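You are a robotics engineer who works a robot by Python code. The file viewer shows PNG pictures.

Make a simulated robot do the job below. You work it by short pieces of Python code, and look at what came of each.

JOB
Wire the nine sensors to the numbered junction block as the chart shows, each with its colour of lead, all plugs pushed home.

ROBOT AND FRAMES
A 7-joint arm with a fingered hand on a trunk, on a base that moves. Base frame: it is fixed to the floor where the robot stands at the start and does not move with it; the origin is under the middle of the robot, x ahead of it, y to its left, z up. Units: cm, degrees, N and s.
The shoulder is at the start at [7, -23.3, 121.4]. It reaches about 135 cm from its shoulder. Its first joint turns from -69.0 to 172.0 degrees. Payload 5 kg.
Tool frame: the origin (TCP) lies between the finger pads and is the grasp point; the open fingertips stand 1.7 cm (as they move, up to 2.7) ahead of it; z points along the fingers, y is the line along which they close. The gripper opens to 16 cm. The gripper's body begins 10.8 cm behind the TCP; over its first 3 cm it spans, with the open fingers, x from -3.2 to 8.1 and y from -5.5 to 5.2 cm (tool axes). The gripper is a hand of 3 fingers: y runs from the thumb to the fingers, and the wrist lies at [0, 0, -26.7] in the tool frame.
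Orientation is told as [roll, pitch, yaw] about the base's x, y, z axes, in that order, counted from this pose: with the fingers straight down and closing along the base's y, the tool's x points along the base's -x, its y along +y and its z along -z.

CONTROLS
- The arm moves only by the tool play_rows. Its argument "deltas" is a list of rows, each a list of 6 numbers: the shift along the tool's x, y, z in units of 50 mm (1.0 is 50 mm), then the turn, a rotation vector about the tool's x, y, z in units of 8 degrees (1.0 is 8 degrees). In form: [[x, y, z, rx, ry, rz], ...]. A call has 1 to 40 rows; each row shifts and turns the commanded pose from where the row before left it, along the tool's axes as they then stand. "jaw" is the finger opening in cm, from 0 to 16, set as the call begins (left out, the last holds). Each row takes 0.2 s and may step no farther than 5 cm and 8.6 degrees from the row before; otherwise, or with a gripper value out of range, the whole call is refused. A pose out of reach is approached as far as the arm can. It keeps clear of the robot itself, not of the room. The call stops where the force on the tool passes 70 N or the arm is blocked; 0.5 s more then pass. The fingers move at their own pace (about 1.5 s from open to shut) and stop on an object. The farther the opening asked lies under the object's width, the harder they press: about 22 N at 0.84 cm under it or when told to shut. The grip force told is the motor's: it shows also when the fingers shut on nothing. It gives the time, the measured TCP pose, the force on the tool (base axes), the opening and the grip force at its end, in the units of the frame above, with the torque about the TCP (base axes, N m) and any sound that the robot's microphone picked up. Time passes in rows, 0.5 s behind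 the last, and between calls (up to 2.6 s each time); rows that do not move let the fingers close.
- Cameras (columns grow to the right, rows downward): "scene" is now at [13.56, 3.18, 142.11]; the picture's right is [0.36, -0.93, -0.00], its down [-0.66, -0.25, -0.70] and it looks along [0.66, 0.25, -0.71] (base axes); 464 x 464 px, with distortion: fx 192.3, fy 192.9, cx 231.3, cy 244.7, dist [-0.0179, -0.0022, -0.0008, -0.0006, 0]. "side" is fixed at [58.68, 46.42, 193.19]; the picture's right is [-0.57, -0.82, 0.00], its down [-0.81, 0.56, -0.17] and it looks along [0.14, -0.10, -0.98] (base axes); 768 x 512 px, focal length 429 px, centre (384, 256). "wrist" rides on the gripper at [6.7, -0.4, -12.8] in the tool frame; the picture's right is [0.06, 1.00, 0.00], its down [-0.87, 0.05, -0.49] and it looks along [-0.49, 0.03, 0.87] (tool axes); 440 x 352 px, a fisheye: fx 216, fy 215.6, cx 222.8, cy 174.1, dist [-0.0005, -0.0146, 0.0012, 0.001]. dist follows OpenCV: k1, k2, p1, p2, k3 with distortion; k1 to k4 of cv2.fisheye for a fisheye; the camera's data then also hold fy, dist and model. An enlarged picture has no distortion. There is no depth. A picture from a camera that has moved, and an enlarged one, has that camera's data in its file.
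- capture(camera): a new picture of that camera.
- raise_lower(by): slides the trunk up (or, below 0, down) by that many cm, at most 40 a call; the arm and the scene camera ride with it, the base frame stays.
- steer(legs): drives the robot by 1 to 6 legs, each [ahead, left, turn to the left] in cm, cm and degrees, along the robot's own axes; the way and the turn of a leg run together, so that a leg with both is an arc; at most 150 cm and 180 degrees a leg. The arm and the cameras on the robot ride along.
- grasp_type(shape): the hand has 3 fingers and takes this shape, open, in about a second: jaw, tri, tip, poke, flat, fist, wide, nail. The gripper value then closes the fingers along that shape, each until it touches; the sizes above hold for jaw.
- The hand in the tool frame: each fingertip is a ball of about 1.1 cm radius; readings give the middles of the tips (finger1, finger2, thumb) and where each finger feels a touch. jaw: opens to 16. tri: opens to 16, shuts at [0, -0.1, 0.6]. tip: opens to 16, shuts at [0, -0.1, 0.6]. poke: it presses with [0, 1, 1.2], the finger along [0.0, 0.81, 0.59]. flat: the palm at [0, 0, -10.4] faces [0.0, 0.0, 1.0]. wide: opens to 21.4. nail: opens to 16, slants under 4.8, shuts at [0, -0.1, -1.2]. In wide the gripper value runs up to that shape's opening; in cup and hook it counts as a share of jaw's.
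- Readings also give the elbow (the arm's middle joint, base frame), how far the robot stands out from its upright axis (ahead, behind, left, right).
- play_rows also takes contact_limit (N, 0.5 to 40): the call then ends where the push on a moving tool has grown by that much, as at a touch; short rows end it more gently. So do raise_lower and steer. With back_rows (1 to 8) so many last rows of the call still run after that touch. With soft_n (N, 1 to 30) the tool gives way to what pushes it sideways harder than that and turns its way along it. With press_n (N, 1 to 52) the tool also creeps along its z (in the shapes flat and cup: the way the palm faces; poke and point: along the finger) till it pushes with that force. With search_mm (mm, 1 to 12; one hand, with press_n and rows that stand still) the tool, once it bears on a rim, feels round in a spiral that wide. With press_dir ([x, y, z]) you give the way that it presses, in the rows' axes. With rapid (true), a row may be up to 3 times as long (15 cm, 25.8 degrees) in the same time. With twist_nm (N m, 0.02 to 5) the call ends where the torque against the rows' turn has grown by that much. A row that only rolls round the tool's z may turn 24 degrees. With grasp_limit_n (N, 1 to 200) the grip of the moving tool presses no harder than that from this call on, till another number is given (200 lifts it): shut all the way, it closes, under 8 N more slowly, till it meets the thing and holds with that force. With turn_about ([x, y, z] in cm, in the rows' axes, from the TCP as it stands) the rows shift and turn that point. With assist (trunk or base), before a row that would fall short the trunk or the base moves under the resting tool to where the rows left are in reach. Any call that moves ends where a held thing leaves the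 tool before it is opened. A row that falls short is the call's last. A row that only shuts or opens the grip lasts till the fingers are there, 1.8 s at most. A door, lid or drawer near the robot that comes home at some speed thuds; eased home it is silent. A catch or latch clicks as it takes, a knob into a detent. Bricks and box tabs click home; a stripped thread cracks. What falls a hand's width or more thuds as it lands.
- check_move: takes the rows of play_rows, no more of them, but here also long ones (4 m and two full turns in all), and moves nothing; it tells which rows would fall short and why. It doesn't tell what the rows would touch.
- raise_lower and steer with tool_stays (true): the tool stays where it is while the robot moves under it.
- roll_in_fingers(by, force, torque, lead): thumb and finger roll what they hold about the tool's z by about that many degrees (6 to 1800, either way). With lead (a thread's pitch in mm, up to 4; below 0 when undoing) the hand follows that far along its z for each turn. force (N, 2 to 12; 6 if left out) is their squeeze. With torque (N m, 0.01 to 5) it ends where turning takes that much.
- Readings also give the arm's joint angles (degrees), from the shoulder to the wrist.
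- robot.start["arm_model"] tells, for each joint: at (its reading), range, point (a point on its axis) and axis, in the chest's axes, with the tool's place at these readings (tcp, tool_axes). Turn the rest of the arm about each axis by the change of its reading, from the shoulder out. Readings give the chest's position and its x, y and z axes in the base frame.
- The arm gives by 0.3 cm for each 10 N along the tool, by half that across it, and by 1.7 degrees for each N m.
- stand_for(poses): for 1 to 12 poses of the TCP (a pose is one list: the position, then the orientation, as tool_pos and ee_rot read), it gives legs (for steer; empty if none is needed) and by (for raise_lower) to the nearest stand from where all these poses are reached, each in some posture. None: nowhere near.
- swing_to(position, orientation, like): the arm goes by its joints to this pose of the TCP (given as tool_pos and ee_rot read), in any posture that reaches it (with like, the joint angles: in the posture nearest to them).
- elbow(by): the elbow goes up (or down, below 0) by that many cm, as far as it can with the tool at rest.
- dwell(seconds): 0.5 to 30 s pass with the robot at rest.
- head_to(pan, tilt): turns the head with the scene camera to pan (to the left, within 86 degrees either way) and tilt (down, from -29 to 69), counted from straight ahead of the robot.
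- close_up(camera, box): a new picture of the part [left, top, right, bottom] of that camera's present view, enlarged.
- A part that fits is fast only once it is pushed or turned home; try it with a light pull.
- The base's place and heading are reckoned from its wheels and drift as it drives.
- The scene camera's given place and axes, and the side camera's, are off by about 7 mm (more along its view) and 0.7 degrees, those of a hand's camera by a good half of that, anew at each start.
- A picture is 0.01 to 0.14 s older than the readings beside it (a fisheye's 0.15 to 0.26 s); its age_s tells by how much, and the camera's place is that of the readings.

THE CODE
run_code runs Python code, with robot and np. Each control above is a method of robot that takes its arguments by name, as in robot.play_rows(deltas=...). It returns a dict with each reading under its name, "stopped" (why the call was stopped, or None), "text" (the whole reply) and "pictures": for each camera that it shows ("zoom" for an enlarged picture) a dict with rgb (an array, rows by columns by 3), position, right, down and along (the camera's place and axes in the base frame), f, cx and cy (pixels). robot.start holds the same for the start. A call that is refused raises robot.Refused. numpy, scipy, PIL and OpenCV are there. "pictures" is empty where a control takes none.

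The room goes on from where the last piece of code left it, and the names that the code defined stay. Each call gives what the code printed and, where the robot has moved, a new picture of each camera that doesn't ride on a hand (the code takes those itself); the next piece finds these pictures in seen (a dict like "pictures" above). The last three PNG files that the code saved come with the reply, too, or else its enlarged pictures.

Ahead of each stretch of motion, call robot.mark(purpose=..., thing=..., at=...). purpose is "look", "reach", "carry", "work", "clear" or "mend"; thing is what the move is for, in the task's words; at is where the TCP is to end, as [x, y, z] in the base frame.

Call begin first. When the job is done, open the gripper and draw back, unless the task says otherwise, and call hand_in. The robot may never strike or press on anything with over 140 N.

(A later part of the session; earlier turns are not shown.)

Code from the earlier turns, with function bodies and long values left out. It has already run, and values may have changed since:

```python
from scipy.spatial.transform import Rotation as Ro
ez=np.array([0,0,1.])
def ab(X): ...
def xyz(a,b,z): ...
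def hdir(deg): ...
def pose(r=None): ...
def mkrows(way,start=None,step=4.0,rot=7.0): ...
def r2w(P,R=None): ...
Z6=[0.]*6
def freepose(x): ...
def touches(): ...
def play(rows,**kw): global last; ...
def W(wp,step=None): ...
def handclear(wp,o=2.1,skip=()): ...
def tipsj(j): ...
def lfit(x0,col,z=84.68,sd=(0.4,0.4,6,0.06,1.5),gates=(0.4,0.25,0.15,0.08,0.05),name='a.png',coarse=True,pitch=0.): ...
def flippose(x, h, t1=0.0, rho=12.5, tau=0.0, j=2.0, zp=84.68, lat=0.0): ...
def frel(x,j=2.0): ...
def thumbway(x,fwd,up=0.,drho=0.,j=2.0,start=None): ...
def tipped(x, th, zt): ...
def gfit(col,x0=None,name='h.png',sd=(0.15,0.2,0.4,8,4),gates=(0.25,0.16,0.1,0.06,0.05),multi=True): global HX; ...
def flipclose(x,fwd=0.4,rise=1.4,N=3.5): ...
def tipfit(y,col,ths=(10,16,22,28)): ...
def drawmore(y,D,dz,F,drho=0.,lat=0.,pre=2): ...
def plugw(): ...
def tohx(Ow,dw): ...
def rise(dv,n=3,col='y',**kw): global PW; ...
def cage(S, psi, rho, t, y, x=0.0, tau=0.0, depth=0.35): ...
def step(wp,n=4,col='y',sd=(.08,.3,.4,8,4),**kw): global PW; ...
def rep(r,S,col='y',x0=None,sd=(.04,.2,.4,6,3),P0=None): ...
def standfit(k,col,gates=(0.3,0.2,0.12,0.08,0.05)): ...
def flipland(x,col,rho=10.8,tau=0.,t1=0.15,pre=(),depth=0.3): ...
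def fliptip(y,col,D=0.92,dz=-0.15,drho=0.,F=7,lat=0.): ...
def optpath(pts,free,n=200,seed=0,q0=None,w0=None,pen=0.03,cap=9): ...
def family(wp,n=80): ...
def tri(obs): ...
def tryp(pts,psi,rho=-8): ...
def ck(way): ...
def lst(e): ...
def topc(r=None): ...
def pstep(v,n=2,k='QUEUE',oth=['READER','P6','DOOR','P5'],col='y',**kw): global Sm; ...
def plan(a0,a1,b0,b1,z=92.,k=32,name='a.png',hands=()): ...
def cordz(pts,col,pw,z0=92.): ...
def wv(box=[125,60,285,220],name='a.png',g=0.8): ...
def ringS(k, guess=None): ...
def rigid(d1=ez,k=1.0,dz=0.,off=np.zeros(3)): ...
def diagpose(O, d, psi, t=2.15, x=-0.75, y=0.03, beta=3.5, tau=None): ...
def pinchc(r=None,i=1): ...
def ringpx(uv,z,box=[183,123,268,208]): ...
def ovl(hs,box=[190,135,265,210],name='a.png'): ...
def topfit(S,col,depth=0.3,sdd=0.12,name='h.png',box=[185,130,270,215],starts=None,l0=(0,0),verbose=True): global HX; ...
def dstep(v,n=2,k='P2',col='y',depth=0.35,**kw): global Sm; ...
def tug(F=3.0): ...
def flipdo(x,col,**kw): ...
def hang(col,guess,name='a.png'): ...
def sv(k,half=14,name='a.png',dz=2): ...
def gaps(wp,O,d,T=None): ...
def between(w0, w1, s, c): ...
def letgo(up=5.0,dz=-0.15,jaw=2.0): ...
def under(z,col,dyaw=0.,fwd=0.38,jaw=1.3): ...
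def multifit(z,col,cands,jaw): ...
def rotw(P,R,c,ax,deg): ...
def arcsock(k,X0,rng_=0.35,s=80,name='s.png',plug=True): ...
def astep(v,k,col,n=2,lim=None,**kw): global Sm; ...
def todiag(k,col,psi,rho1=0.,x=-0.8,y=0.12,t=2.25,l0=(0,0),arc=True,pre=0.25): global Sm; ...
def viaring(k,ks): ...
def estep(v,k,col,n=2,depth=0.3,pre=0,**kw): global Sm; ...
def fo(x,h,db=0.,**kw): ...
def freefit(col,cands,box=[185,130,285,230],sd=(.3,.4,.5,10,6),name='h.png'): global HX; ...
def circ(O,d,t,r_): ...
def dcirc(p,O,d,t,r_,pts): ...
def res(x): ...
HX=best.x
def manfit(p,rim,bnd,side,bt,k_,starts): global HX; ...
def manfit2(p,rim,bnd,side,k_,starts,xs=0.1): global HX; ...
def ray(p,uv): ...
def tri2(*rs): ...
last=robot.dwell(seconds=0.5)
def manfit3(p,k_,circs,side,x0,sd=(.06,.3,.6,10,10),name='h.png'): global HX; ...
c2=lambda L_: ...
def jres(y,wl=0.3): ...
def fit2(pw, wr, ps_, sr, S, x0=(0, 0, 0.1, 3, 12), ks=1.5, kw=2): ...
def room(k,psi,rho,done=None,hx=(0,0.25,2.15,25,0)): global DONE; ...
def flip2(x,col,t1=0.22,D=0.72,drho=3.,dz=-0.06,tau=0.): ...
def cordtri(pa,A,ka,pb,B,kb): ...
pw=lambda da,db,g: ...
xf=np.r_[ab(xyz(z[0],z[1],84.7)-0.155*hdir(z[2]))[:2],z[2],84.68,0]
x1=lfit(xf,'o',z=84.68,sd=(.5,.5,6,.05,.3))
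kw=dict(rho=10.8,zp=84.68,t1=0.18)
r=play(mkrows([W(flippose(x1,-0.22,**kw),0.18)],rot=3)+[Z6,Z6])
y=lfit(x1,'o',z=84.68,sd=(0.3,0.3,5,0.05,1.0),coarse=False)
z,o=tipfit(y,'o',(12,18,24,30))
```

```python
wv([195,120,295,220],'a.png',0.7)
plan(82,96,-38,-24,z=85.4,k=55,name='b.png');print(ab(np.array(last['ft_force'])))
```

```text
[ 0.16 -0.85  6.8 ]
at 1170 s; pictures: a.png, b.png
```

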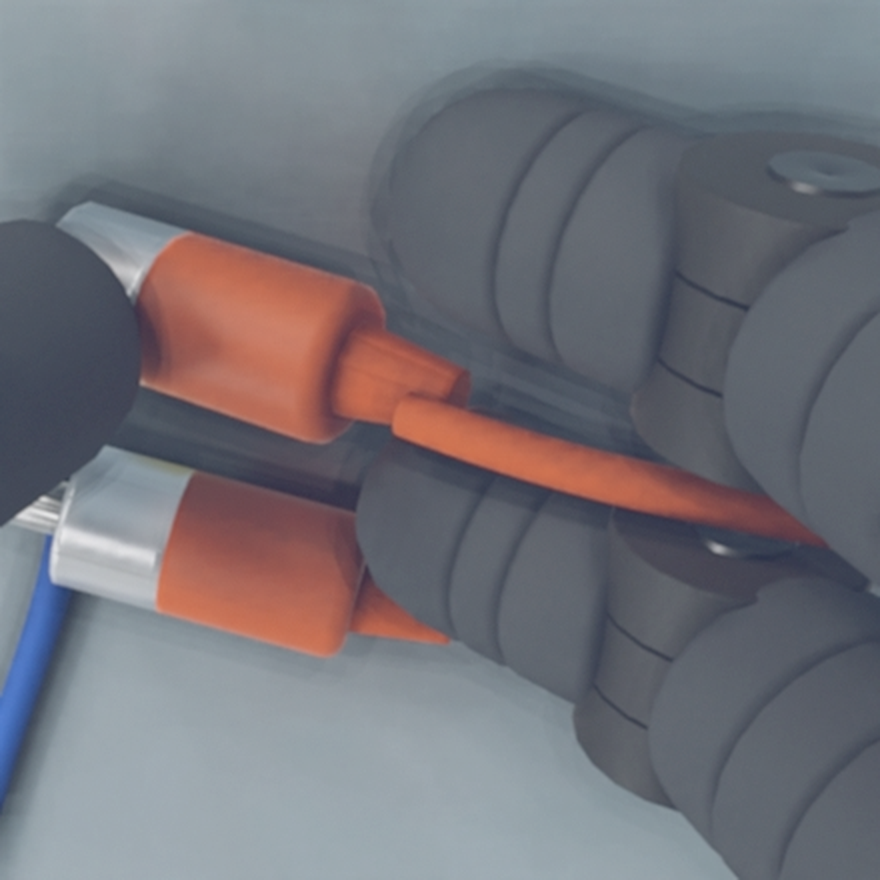

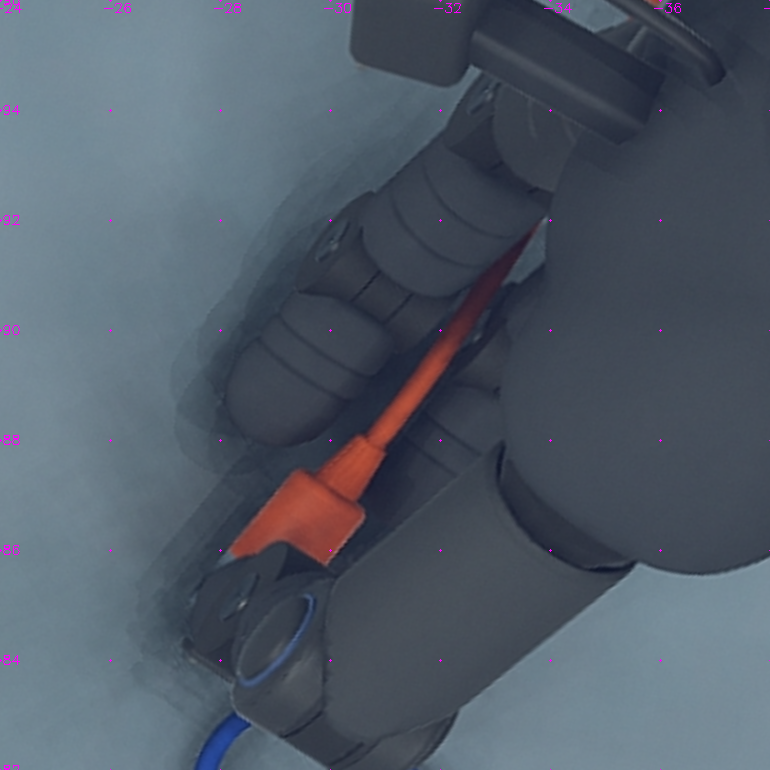

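```python
r=play([Z6]);print(r['ft_force'],r['fingertips']);z,o=tipfit(y,'o',(12,18,24,30))
```

```text
[0.4, -0.3, 6.7] [[1.5, 2.16, 0.54], [-1.48, 2.12, 0.61], [0.05, -2.32, 0.56]]
lfit [  84.57  -28.44 -208.76   84.58  -31.75] n 167 q 145 rms 0.010
   t/lat/up  thumb [0.61 0.06 1.65] f1 [ 3.65  1.28 -1.42] f2 [ 3.49 -1.72 -1.34]  yaw err -3.9
at 1170 s; pictures: scene, side, a.png
```

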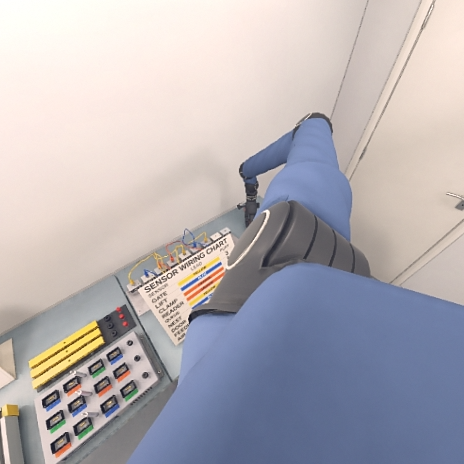

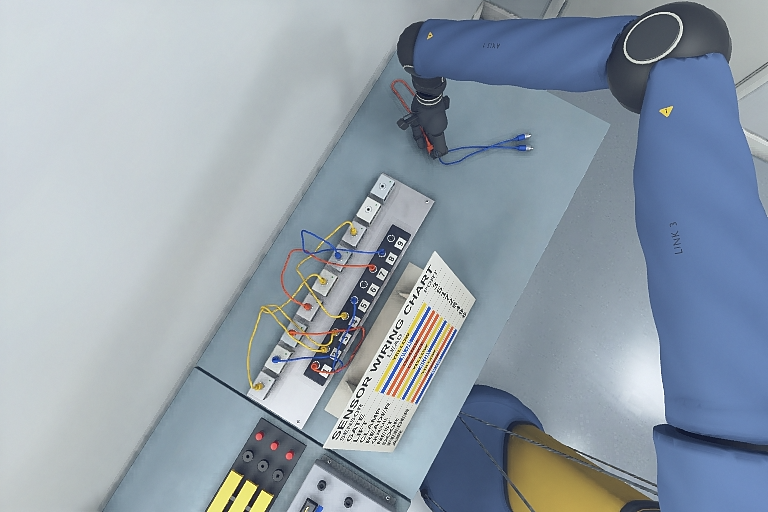

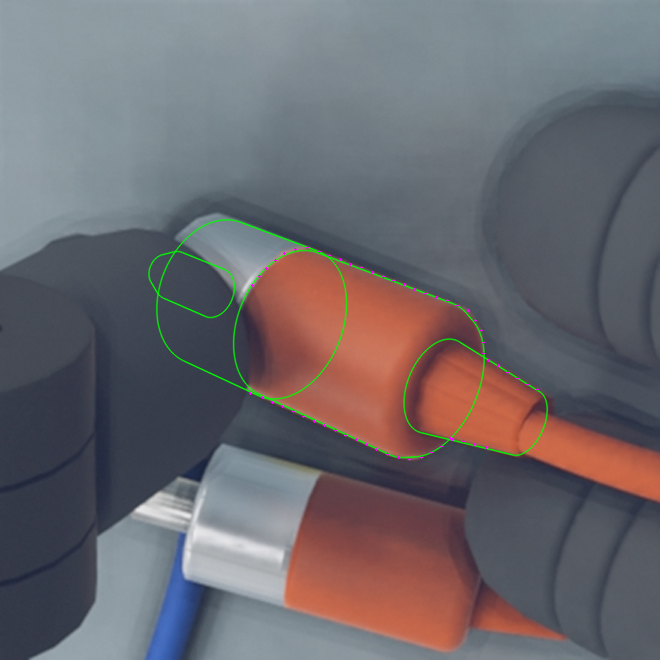

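```python
x_=tipped(y,23,y[3]-0.73)
z=lfit(x_,'o',z=x_[3],pitch=x_[4],sd=(0.15,0.15,2,0.03,2),coarse=False,name='b.png');o=frel(z)
z2,o=under(z,'o',dyaw=0,fwd=0.5,jaw=1.1)
```

```text
lfit [  84.49  -28.31 -213.27   84.63  -25.44] n 172 q 141 rms 0.012
   t/lat/up  thumb [ 0.53 -0.03  1.6 ] f1 [ 3.79  1.51 -1.07] f2 [ 3.84 -1.49 -1.11]  yaw err 0.7
[-0.6, -0.4, 3.7] [[1.56, 1.85, 0.58], [-1.5, 1.87, 0.62], [0.09, -1.82, 0.26]] [None, [-1.0, 1.26, 0.73], [0.05, -1.13, 1.07]] 3.6
lfit [  84.47  -28.26 -210.46   84.6   -33.46] n 137 q 125 rms 0.008
   t/lat/up  thumb [ 0.75 -0.    1.48] f1 [ 3.04  1.37 -1.  ] f2 [ 2.96 -1.62 -0.97]  yaw err -2.2
at 1171 s; pictures: scene, side, b.png, a.png
```

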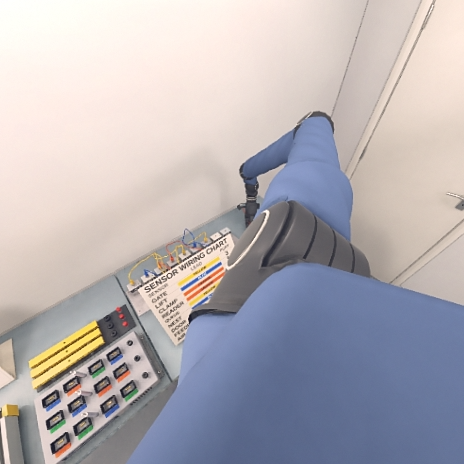

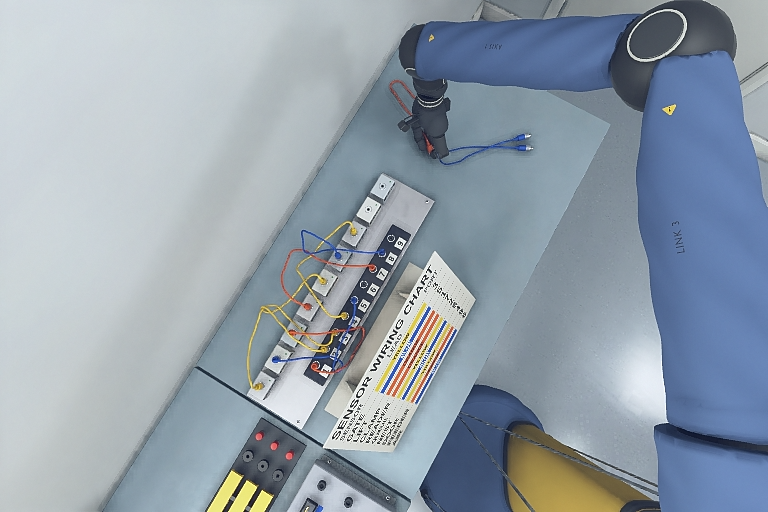

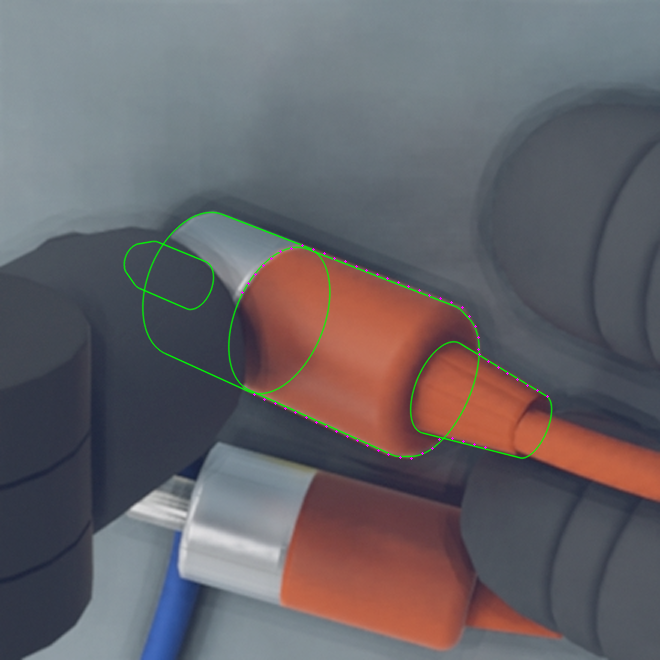

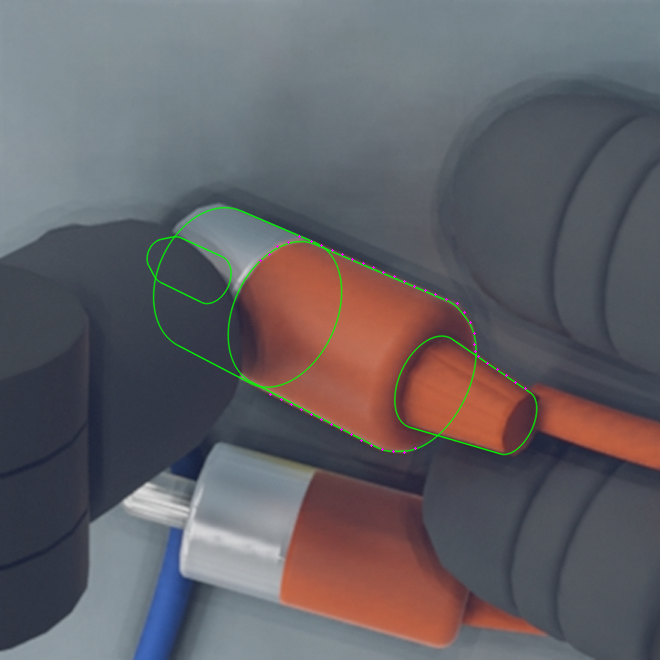

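```python
r=play([Z6]);print(r['ft_force'],r['fingertips'],r.get('touch'),r['grip_force']);touches()
x_=tipped(y,23,y[3]-0.73)
z2=lfit(x_,'o',z=x_[3],pitch=x_[4],sd=(0.2,0.2,3,0.04,4),coarse=False,name='b.png')
P,R=r2w(*pose());O,d=freepose(z2);l=hdir(z2[2]-90);u=np.cross(l,-d)
for q in r['fingertips']: X=P+R@np.array(q)-O;print(np.round([X@d,X@l,X@u],2))
```

```text
[-1.3, 1.2, 3.9] [[1.56, 1.85, 0.58], [-1.5, 1.87, 0.62], [0.09, -1.82, 0.26]] [None, [-0.89, 1.25, 0.74], [0.06, -1.18, 1.12]] 2.8
   touch [None, array([ 86.23, -30.45,  85.38]), array([ 84.68, -28.33,  85.55])] tips [array([ 88.07, -28.72,  85.39]), array([ 86.43, -31.31,  85.36]), array([ 84.33, -28.07,  86.54])]
lfit [  84.53  -28.32 -213.01   84.63  -23.98] n 146 q 133 rms 0.009
[ 3.23  1.59 -0.6 ]
[ 3.24 -1.47 -0.65]
[0.5  0.1  1.86]
at 1171 s; pictures: scene, side, b.png
```

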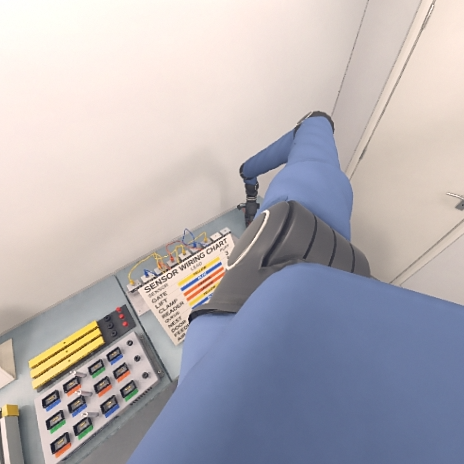

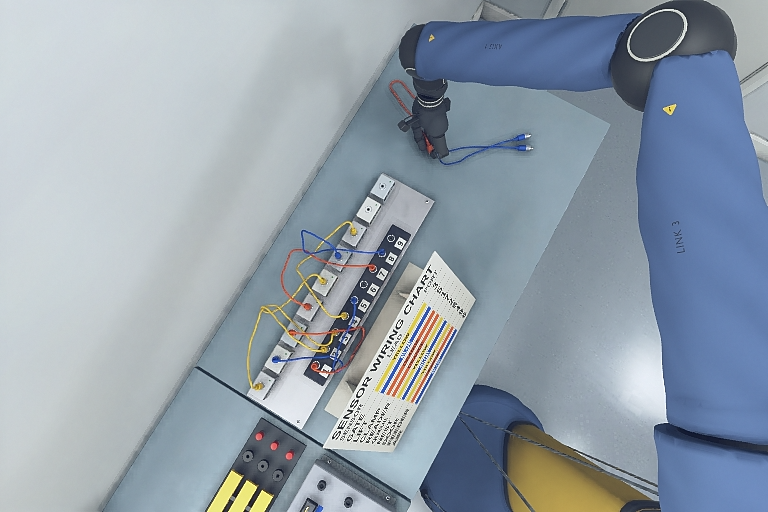

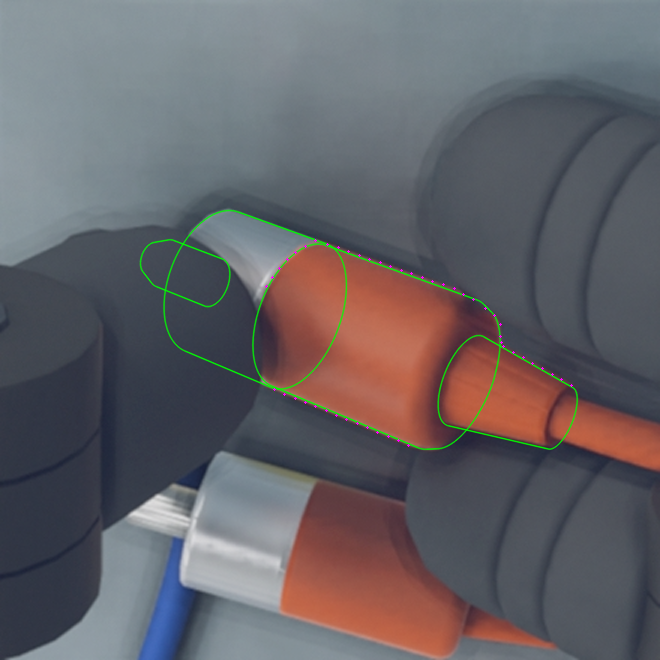

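```python
r=play(mkrows([W(thumbway(z2,0.3,0.7),0.3)])+[Z6]);print(r['ft_force'],r['fingertips'],r.get('touch'),r['grip_force'])
z3,o=tipfit(y,'o',(24,32,40,48))
P,R=r2w(*pose());O,d=freepose(z3);l=hdir(z3[2]-90);u=np.cross(l,-d)
for q in r['fingertips']: X=P+R@np.array(q)-O;print(np.round([X@d,X@l,X@u],2))
```

```text
[0.7, 0.5, 0.3] [[1.49, 1.73, 0.58], [-1.48, 1.75, 0.57], [-0.04, -1.7, 0.49]] None 3.8
lfit [  84.03  -28.1  -213.35   84.7     1.65] n 158 q 148 rms 0.007
   t/lat/up  thumb [-0.59  0.23  2.24] f1 [3.53 1.77 1.37] f2 [ 3.59 -1.23  1.36]  yaw err 0.6
[3.22 1.76 1.43]
[ 3.27 -1.21  1.45]
[-0.11  0.19  2.19]
at 1172 s; pictures: scene, side, a.png
```

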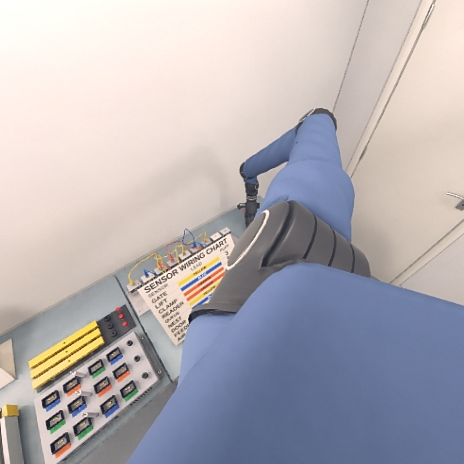

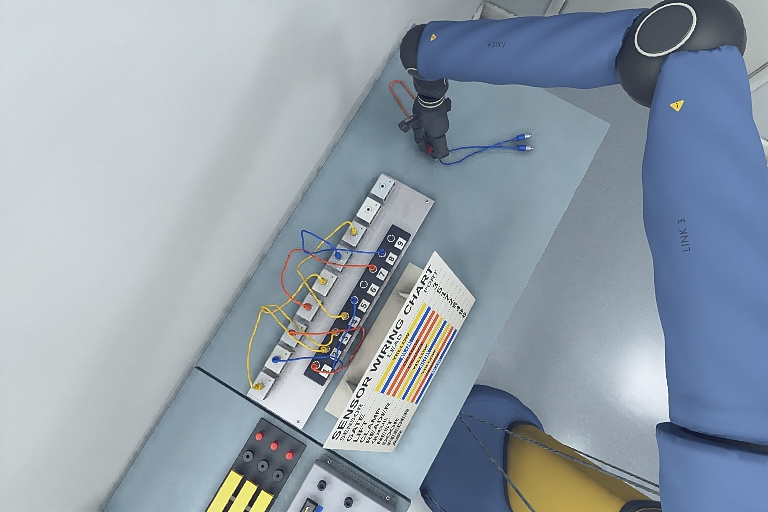

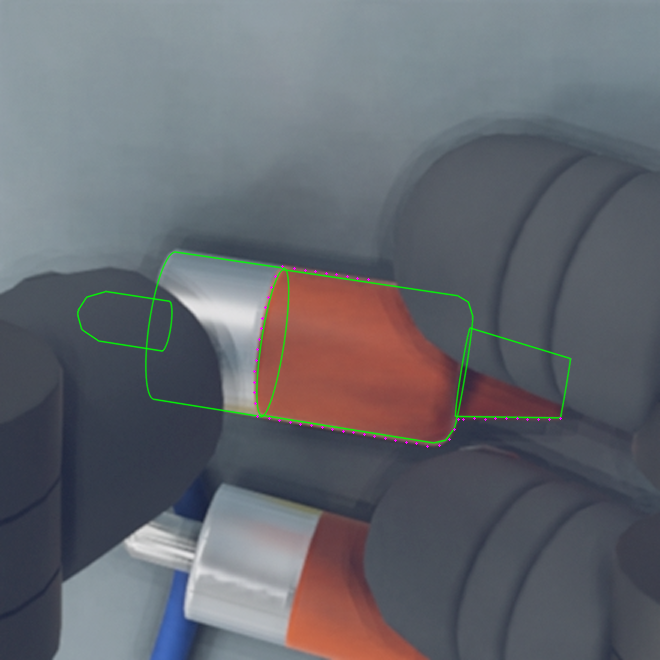

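```python
robot.mark(purpose='mend',thing='plug of the orange lead for FEEDER',at=[float(v) for v in xyz(86.2,-29.5,87.3)])
xf=np.r_[z3[:3],84.68,0]
r=play(mkrows([W(flippose(xf,0.6,t1=0.2,rho=10.8),0.3)],rot=3)+[Z6],jaw=2.0,grasp_limit_n=20)
print(r['fingertips'],r['ft_force'])
x2=lfit(np.r_[82.95,-30.65,-218.7,84.68,0],'o',z=84.68,sd=(.5,.5,6,.05,.3),name='b.png')
x1=lfit(xf,'o',z=84.68,sd=(.5,.5,6,.05,.3));o=frel(x1)
plan(76,90,-36,-22,z=84.4,k=55,name='c.png')
```

```text
[[1.5, 2.01, 0.62], [-1.52, 2.06, 0.74], [0.03, -2.25, 0.51]] [1.0, -0.4, -0.4]
lfit [  83.31  -30.6  -219.74   84.68    0.05] n 135 q 127 rms 0.007
lfit [  84.22  -28.2  -212.84   84.69    0.1 ] n 181 q 169 rms 0.007
   t/lat/up  thumb [-0.09  0.08  2.41] f1 [4.06 1.56 1.57] f2 [ 4.07 -1.44  1.55]  yaw err -0.4
at 1173 s; pictures: scene, side, b.png, a.png, c.png
```

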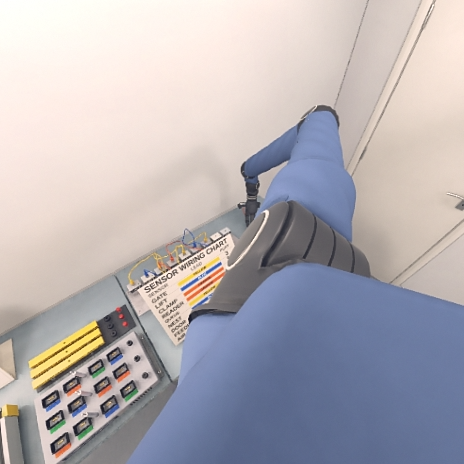

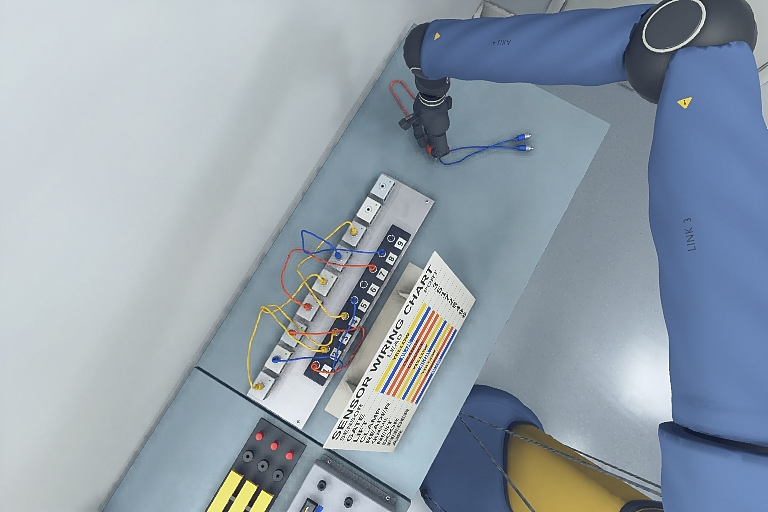

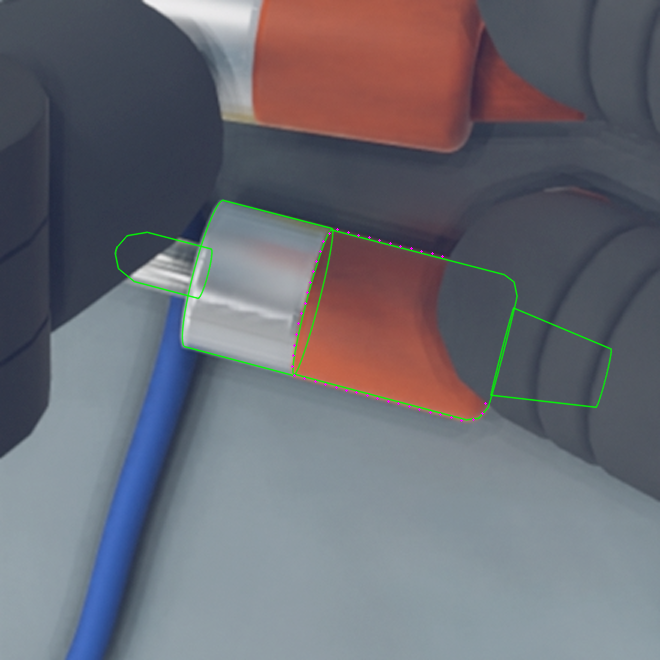

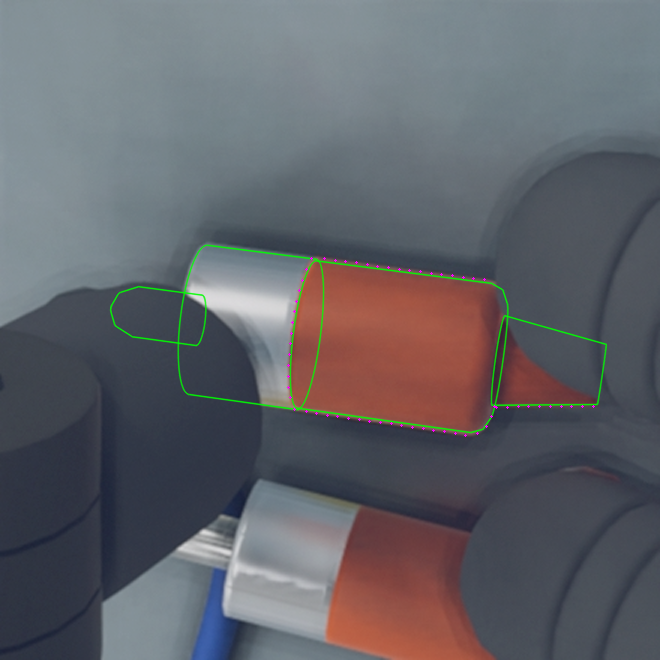

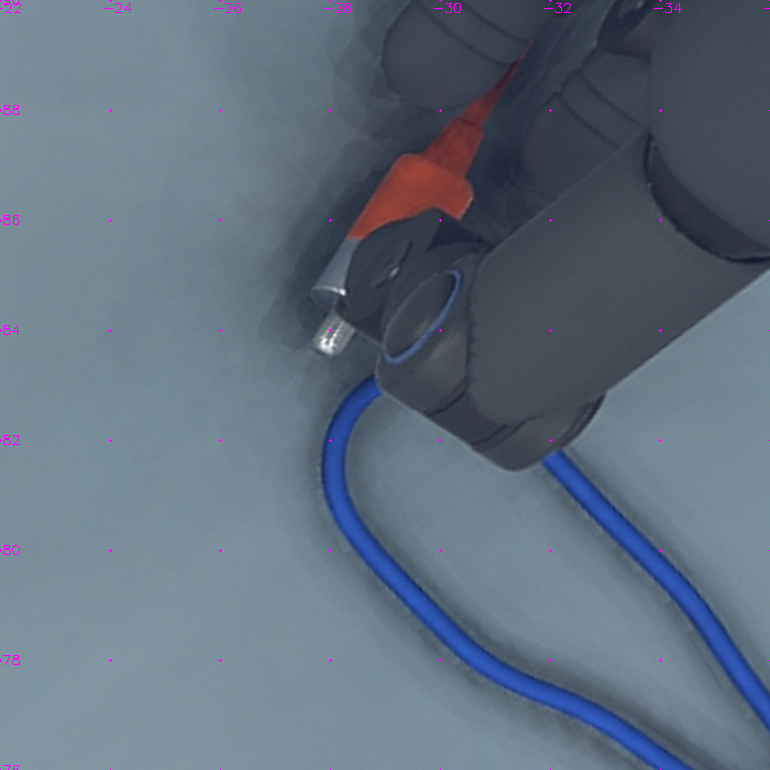

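```python
robot.mark(purpose='reach',thing='plug of the orange lead for FEEDER',at=[float(v) for v in xyz(86.3,-29.5,86.4)])
kw=dict(rho=14.5,zp=84.68,t1=0.2)
wp=flippose(x1,-0.18,**kw);print(handclear(flippose(x1,0,rho=20,t1=0.2),1.1))
r=play(mkrows([W(flippose(x1,0.15,**kw),0.3),W(wp,0.18)],rot=2)+[Z6,Z6]);print(r['mean force'],r['fingertips']);touches()
y=lfit(x1,'o',z=84.68,sd=(0.3,0.3,5,0.05,1.0),coarse=False);o=frel(y)
```

```text
sens 12.2 block 20.6 wall 12.9 table 0.2 plug 25.8 DOOR
[-0.47, -0.06, 3.61] [[1.5, 2.01, 0.62], [-1.52, 2.06, 0.74], [0.03, -2.25, 0.51]]
   touch [None, None, array([ 84.48, -28.64,  85.48])] tips [array([ 88.58, -29.68,  85.32]), array([ 86.94, -32.22,  85.19]), array([ 84.35, -28.66,  86.49])]
lfit [  84.04  -28.3  -212.85   84.69    0.36] n 173 q 156 rms 0.008
   t/lat/up  thumb [ 0.52 -0.17  1.76] f1 [4.62 1.3  0.68] f2 [ 4.62 -1.7   0.65]  yaw err -0.4
at 1175 s; pictures: scene, side, a.png
```

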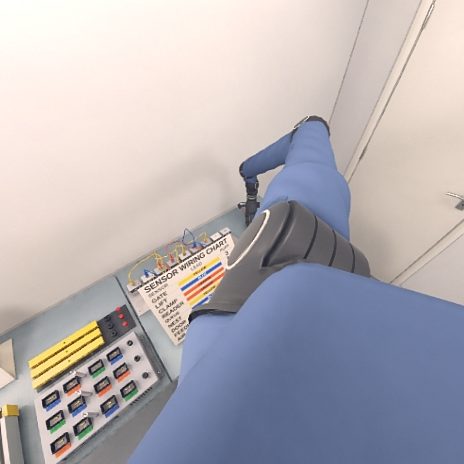

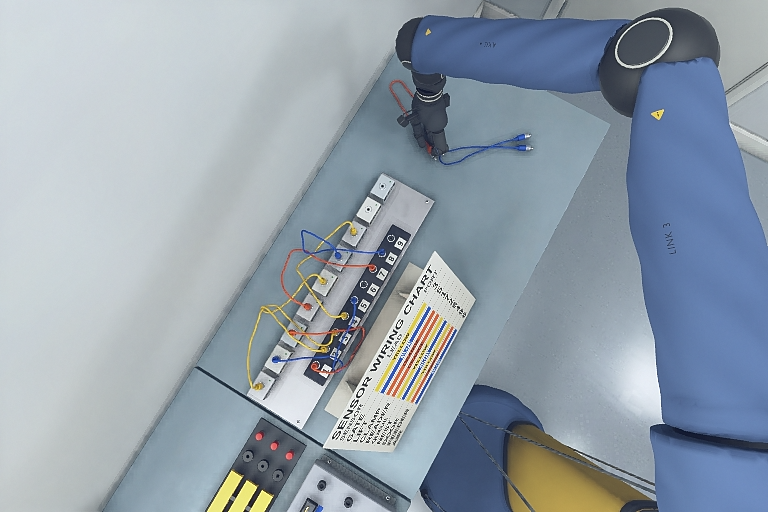

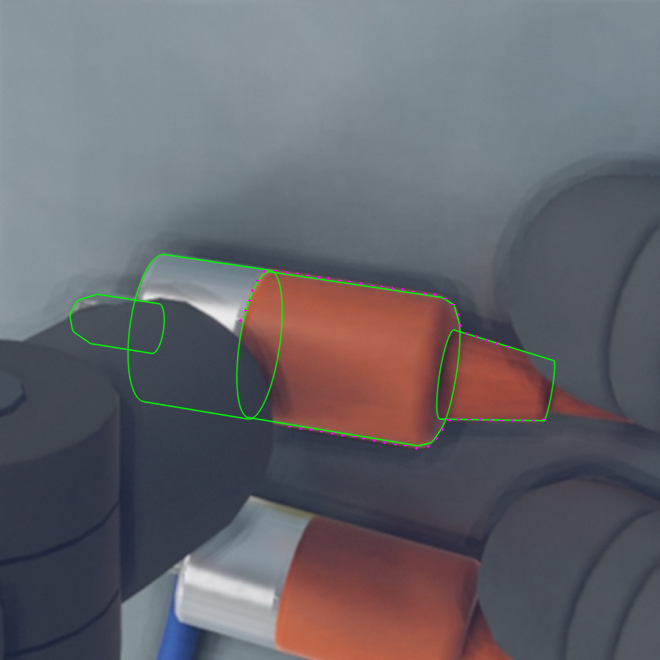

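```python
def yawthumb(x,dyaw,fwd=0.,up=0.,lat=0.,drho=0.,j=2.0):
    P,R=thumbway(x,fwd,up,drho,j);P=P+lat*hdir(x[2]-90);c=P+R@tipsj(j)[2];Q=Ro.from_rotvec(np.radians(dyaw)*ez).as_matrix();return c+Q@(P-c),Q@R
way=[W(yawthumb(y,8,drho=0.5),1),W(yawthumb(y,16,drho=1.),1)]
r=play(mkrows(way,rot=4)+[Z6,Z6]);print(r['mean force'],r['fingertips'],r['joint angles']);touches()
y2=lfit(y+[0,0,12,0,0],'o',z=84.68,sd=(0.4,0.4,8,0.05,1.0));o=frel(y2)
```

```text
[0.07, -0.57, 5.33] [[1.5, 2.01, 0.62], [-1.52, 2.06, 0.74], [0.03, -2.25, 0.51]] [30.3, 87.6, -71.3, 64.2, -65.8, 20.8, 111.4]
   touch [None, None, array([ 84.38, -28.5 ,  85.38])] tips [array([ 88.6 , -28.33,  85.21]), array([ 87.73, -31.22,  85.07]), array([ 84.28, -28.54,  86.45])]
lfit [  84.06  -28.17 -206.34   84.69    0.47] n 192 q 158 rms 0.012
   t/lat/up  thumb [ 0.41 -0.26  1.73] f1 [4.18 1.88 0.58] f2 [ 4.69 -1.08  0.54]  yaw err 9.3
at 1177 s; pictures: scene, side, a.png
```

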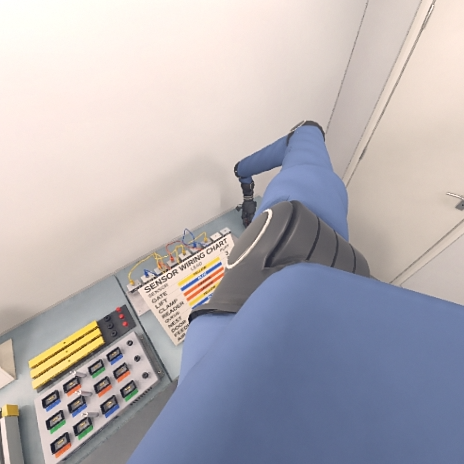

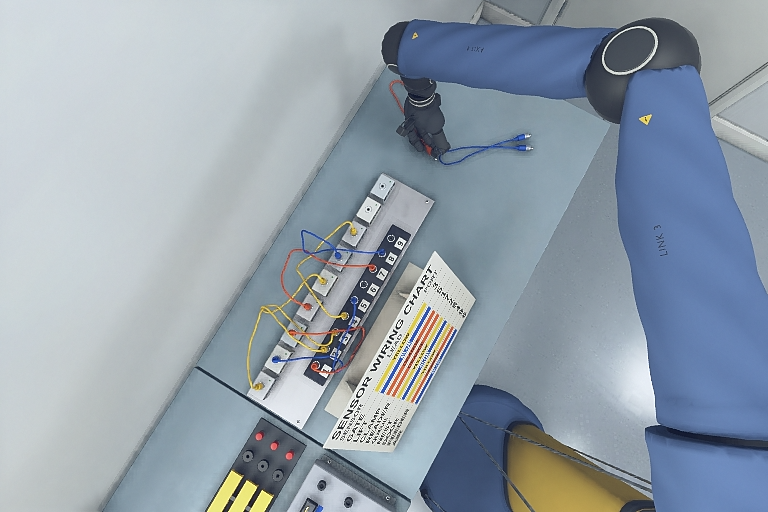

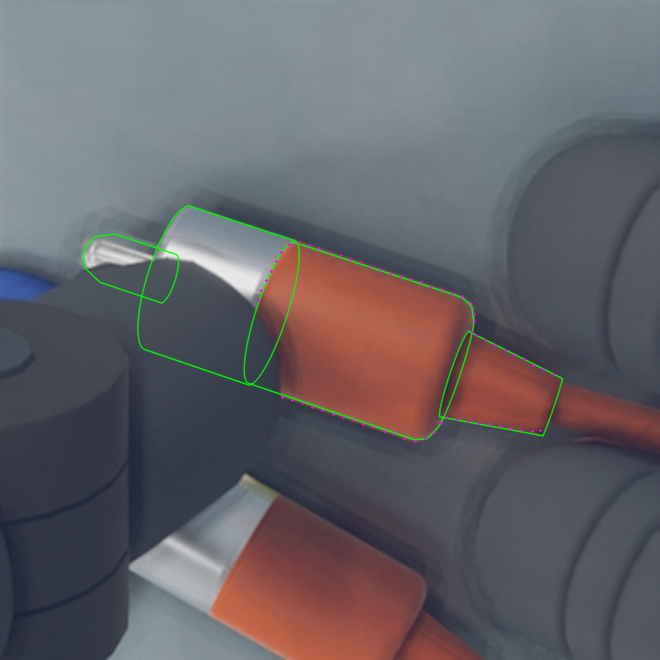

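```python
way=[W(yawthumb(y2,0,up=0.28),1),W(yawthumb(y2,0,fwd=0.24,lat=0.27,up=0.28),1)]
r=play(mkrows(way)+[Z6]);print(r['ft_force'],r['fingertips']);touches()
y3=lfit(y2+[0,0,3,0,0],'o',z=84.68,sd=(0.4,0.4,8,0.05,1.0));o=frel(y3)
```

```text
[-0.2, -0.4, -1.2] [[1.5, 2.01, 0.62], [-1.52, 2.06, 0.74], [0.03, -2.25, 0.51]]
   touch [] tips [array([ 88.55, -27.9 ,  85.39]), array([ 87.68, -30.8 ,  85.25]), array([ 84.22, -28.12,  86.63])]
lfit [  83.91  -27.73 -206.25   84.69    0.72] n 192 q 162 rms 0.011
   t/lat/up  thumb [ 0.49 -0.23  1.91] f1 [4.27 1.9  0.78] f2 [ 4.78 -1.06  0.75]  yaw err 9.2
at 1177 s; pictures: scene, side, a.png
```

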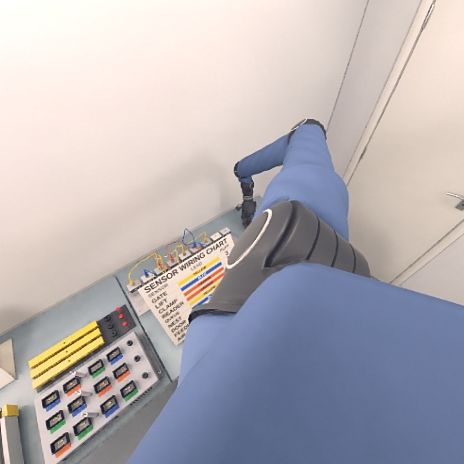

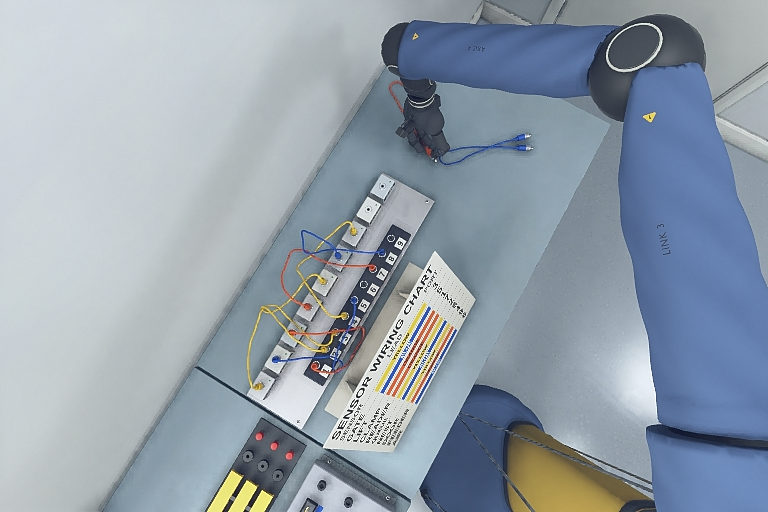

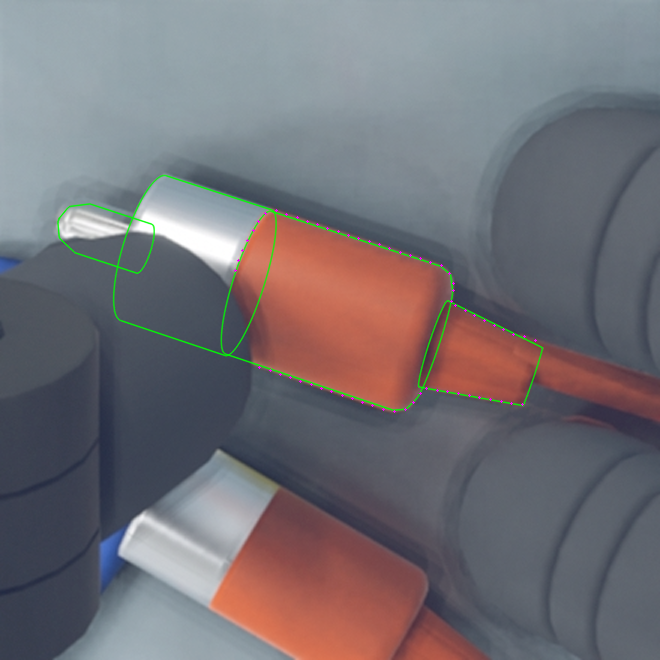

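```python
way=[W(yawthumb(y3,-8.5,fwd=0.3,lat=0.23,up=0.1,drho=-1.5),1)]
r=play(mkrows(way,rot=4.5)+[Z6,Z6]);print(r['ft_force'],r['fingertips']);touches()
y4=lfit(y3,'o',z=84.68,sd=(0.4,0.4,8,0.05,1.0));o=frel(y4)
```

```text
[0.7, -0.1, 0.3] [[1.5, 2.01, 0.62], [-1.52, 2.06, 0.74], [0.03, -2.25, 0.51]]
   touch [] tips [array([ 88.4 , -28.25,  85.57]), array([ 87.12, -30.99,  85.44]), array([ 84.06, -27.82,  86.71])]
lfit [  83.9   -27.72 -207.92   84.69    1.23] n 186 q 170 rms 0.008
   t/lat/up  thumb [ 0.21 -0.04  1.99] f1 [4.25 1.63 1.  ] f2 [ 4.4  -1.36  0.97]  yaw err 2.5
at 1179 s; pictures: scene, side, a.png
```

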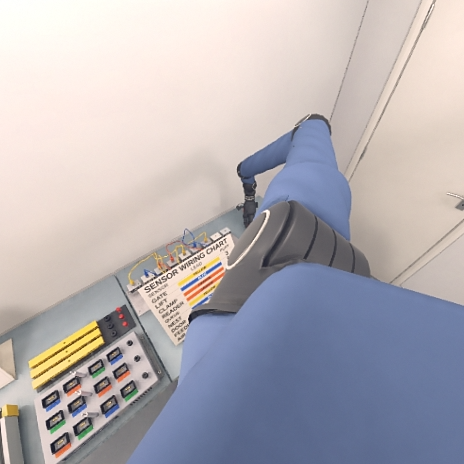

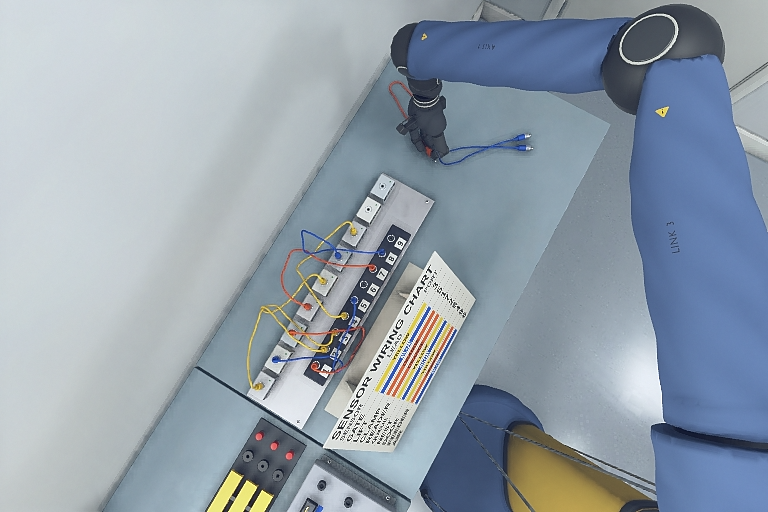

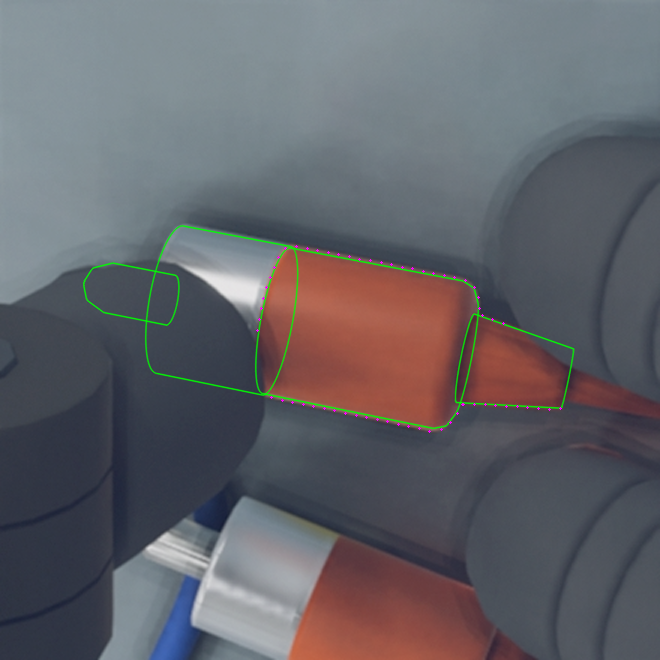

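```python
r=play(mkrows([W(yawthumb(y4,-1.5,up=-0.36,lat=0.03,fwd=0.03),0.18)],rot=3)+[Z6,Z6]);F=r['mean force'][2];print(r['mean force']);touches()
y=lfit(y4,'o',z=84.68,sd=(0.3,0.3,5,0.05,1.0),coarse=False,name='b.png');o=frel(y);t=last.get('touch') or [None]*3
if abs(o[2,1])<0.2 and 0.03<o[2,0]<0.33 and F>1.5 and not(t[0] or t[1]):
    drawmore(y,0.66+0.8*(o[2,0]-0.06),-0.05,7,drho=0,lat=-o[2,1]*0.8,pre=1)
    r=play([Z6]);print(r['ft_force'],r['fingertips']);touches()
    x_=tipped(y,24,y[3]-0.73);z=lfit(x_,'o',z=x_[3],pitch=x_[4],sd=(0.2,0.2,3,0.04,4),coarse=False);o=frel(z)
```

```text
[-0.12, 0.3, 2.7]
   touch [None, None, array([ 84.17, -27.85,  85.54])] tips [array([ 88.48, -28.4 ,  85.33]), array([ 87.13, -31.1 ,  85.21]), array([ 84.08, -27.89,  86.49])]
lfit [  84.01  -27.78 -208.34   84.68    1.21] n 188 q 172 rms 0.008
   t/lat/up  thumb [ 0.18 -0.02  1.73] f1 [4.27 1.58 0.76] f2 [ 4.36 -1.42  0.75]  yaw err 1.3
draw None F fwd -0.2 lat -0.2 up 8.1
   touch [None, None, array([ 83.75, -27.51,  85.56])] tips [array([ 87.8 , -27.9 ,  85.33]), array([ 86.44, -30.6 ,  85.22]), array([ 83.48, -27.37,  86.49])]
[0.5, 1.0, 8.0] [[1.5, 2.01, 0.62], [-1.52, 2.06, 0.74], [0.0, -2.31, 0.49]]
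   touch [None, None, array([ 83.8 , -27.45,  85.52])] tips [array([ 87.79, -27.9 ,  85.3 ]), array([ 86.43, -30.6 ,  85.19]), array([ 83.4 , -27.34,  86.47])]
lfit [  83.67  -27.53 -204.38   84.61  -30.  ] n 165 q 149 rms 0.008
   t/lat/up  thumb [0.71 0.05 1.65] f1 [ 3.78  1.36 -1.35] f2 [ 3.67 -1.63 -1.31]  yaw err -2.6
at 1183 s; pictures: scene, side, b.png, a.png
```

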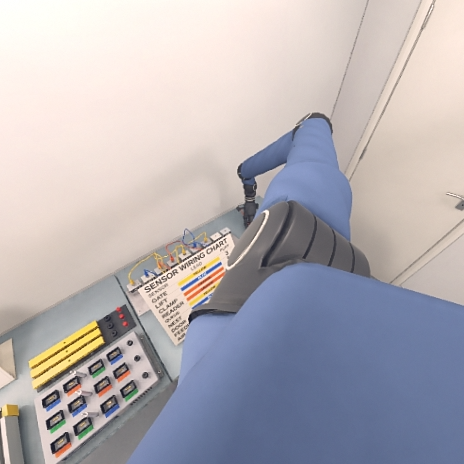

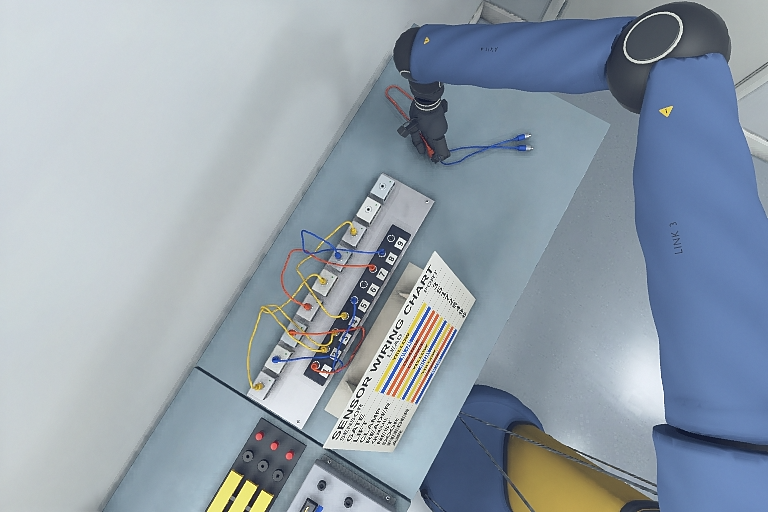

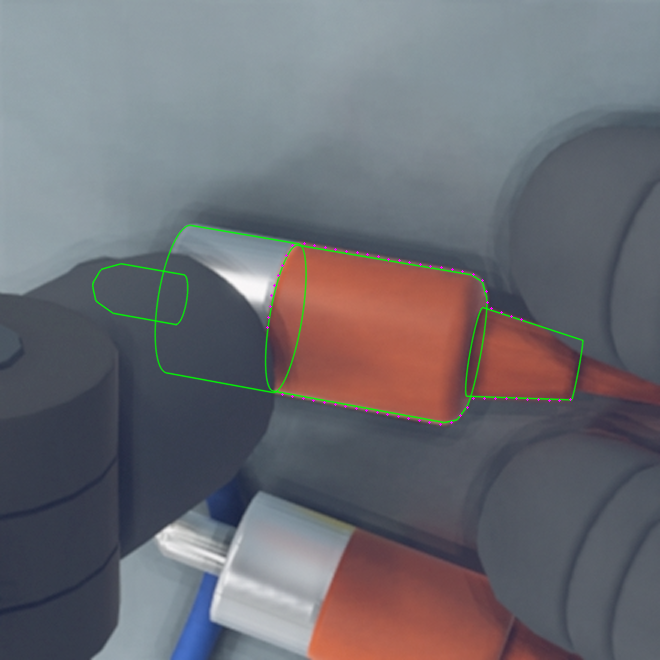

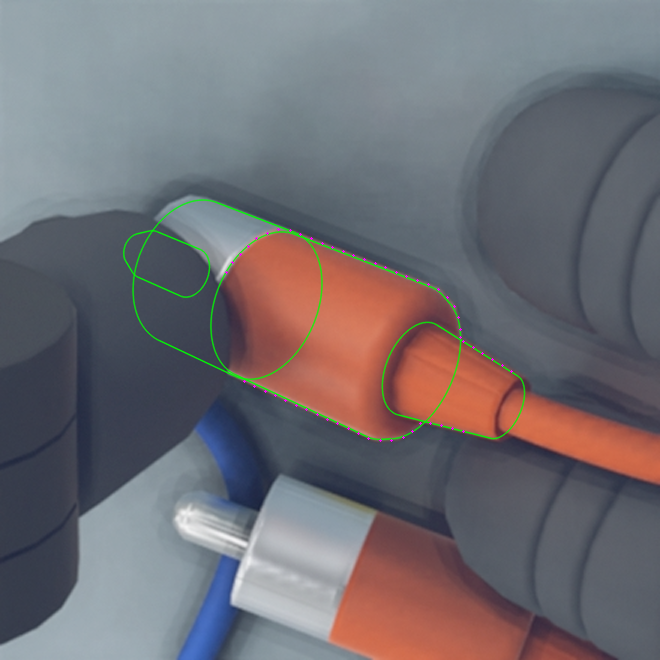

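```python
zz=z.copy();zz[2]=-207
r=flipclose(zz,fwd=0.48,rise=1.4)
r=play([Z6]);print(r['fingertips'],r['opening'],r['grip_force'],r.get('touch'))
gfit('o',x0=[0,0.4,2.2,30,0],sd=(.15,.25,.5,10,5));print(HX)
```

```text
shut None [-0.59  0.16 -0.1 ] 0.81 2.9 [[1.51, 0.61, 0.55], [-1.53, 0.99, 0.57], [0.0, -1.88, 0.41]] [[0.62, 0.38, 0.42], [-0.73, 0.58, 0.4], [-0.16, -0.78, 0.96]]
[[1.51, 0.61, 0.55], [-1.53, 0.99, 0.57], [0.0, -1.88, 0.41]] 0.82 3.6 [[0.58, 0.4, 0.46], [-0.78, 0.6, 0.5], [-0.09, -0.92, 0.83]]
gfit [-0.09  0.13  2.43 27.29 -2.52] pin end [-0.22 -1.26  3.29] n 84 q 73 rms 0.011 sd [0.04 0.04 0.09 1.59 1.13] t of pads [2.76 2.79 1.68] gaps [0.03 0.03 0.12]
[-0.09  0.13  2.43 27.29 -2.52]
at 1185 s; pictures: scene, side, h.png
```

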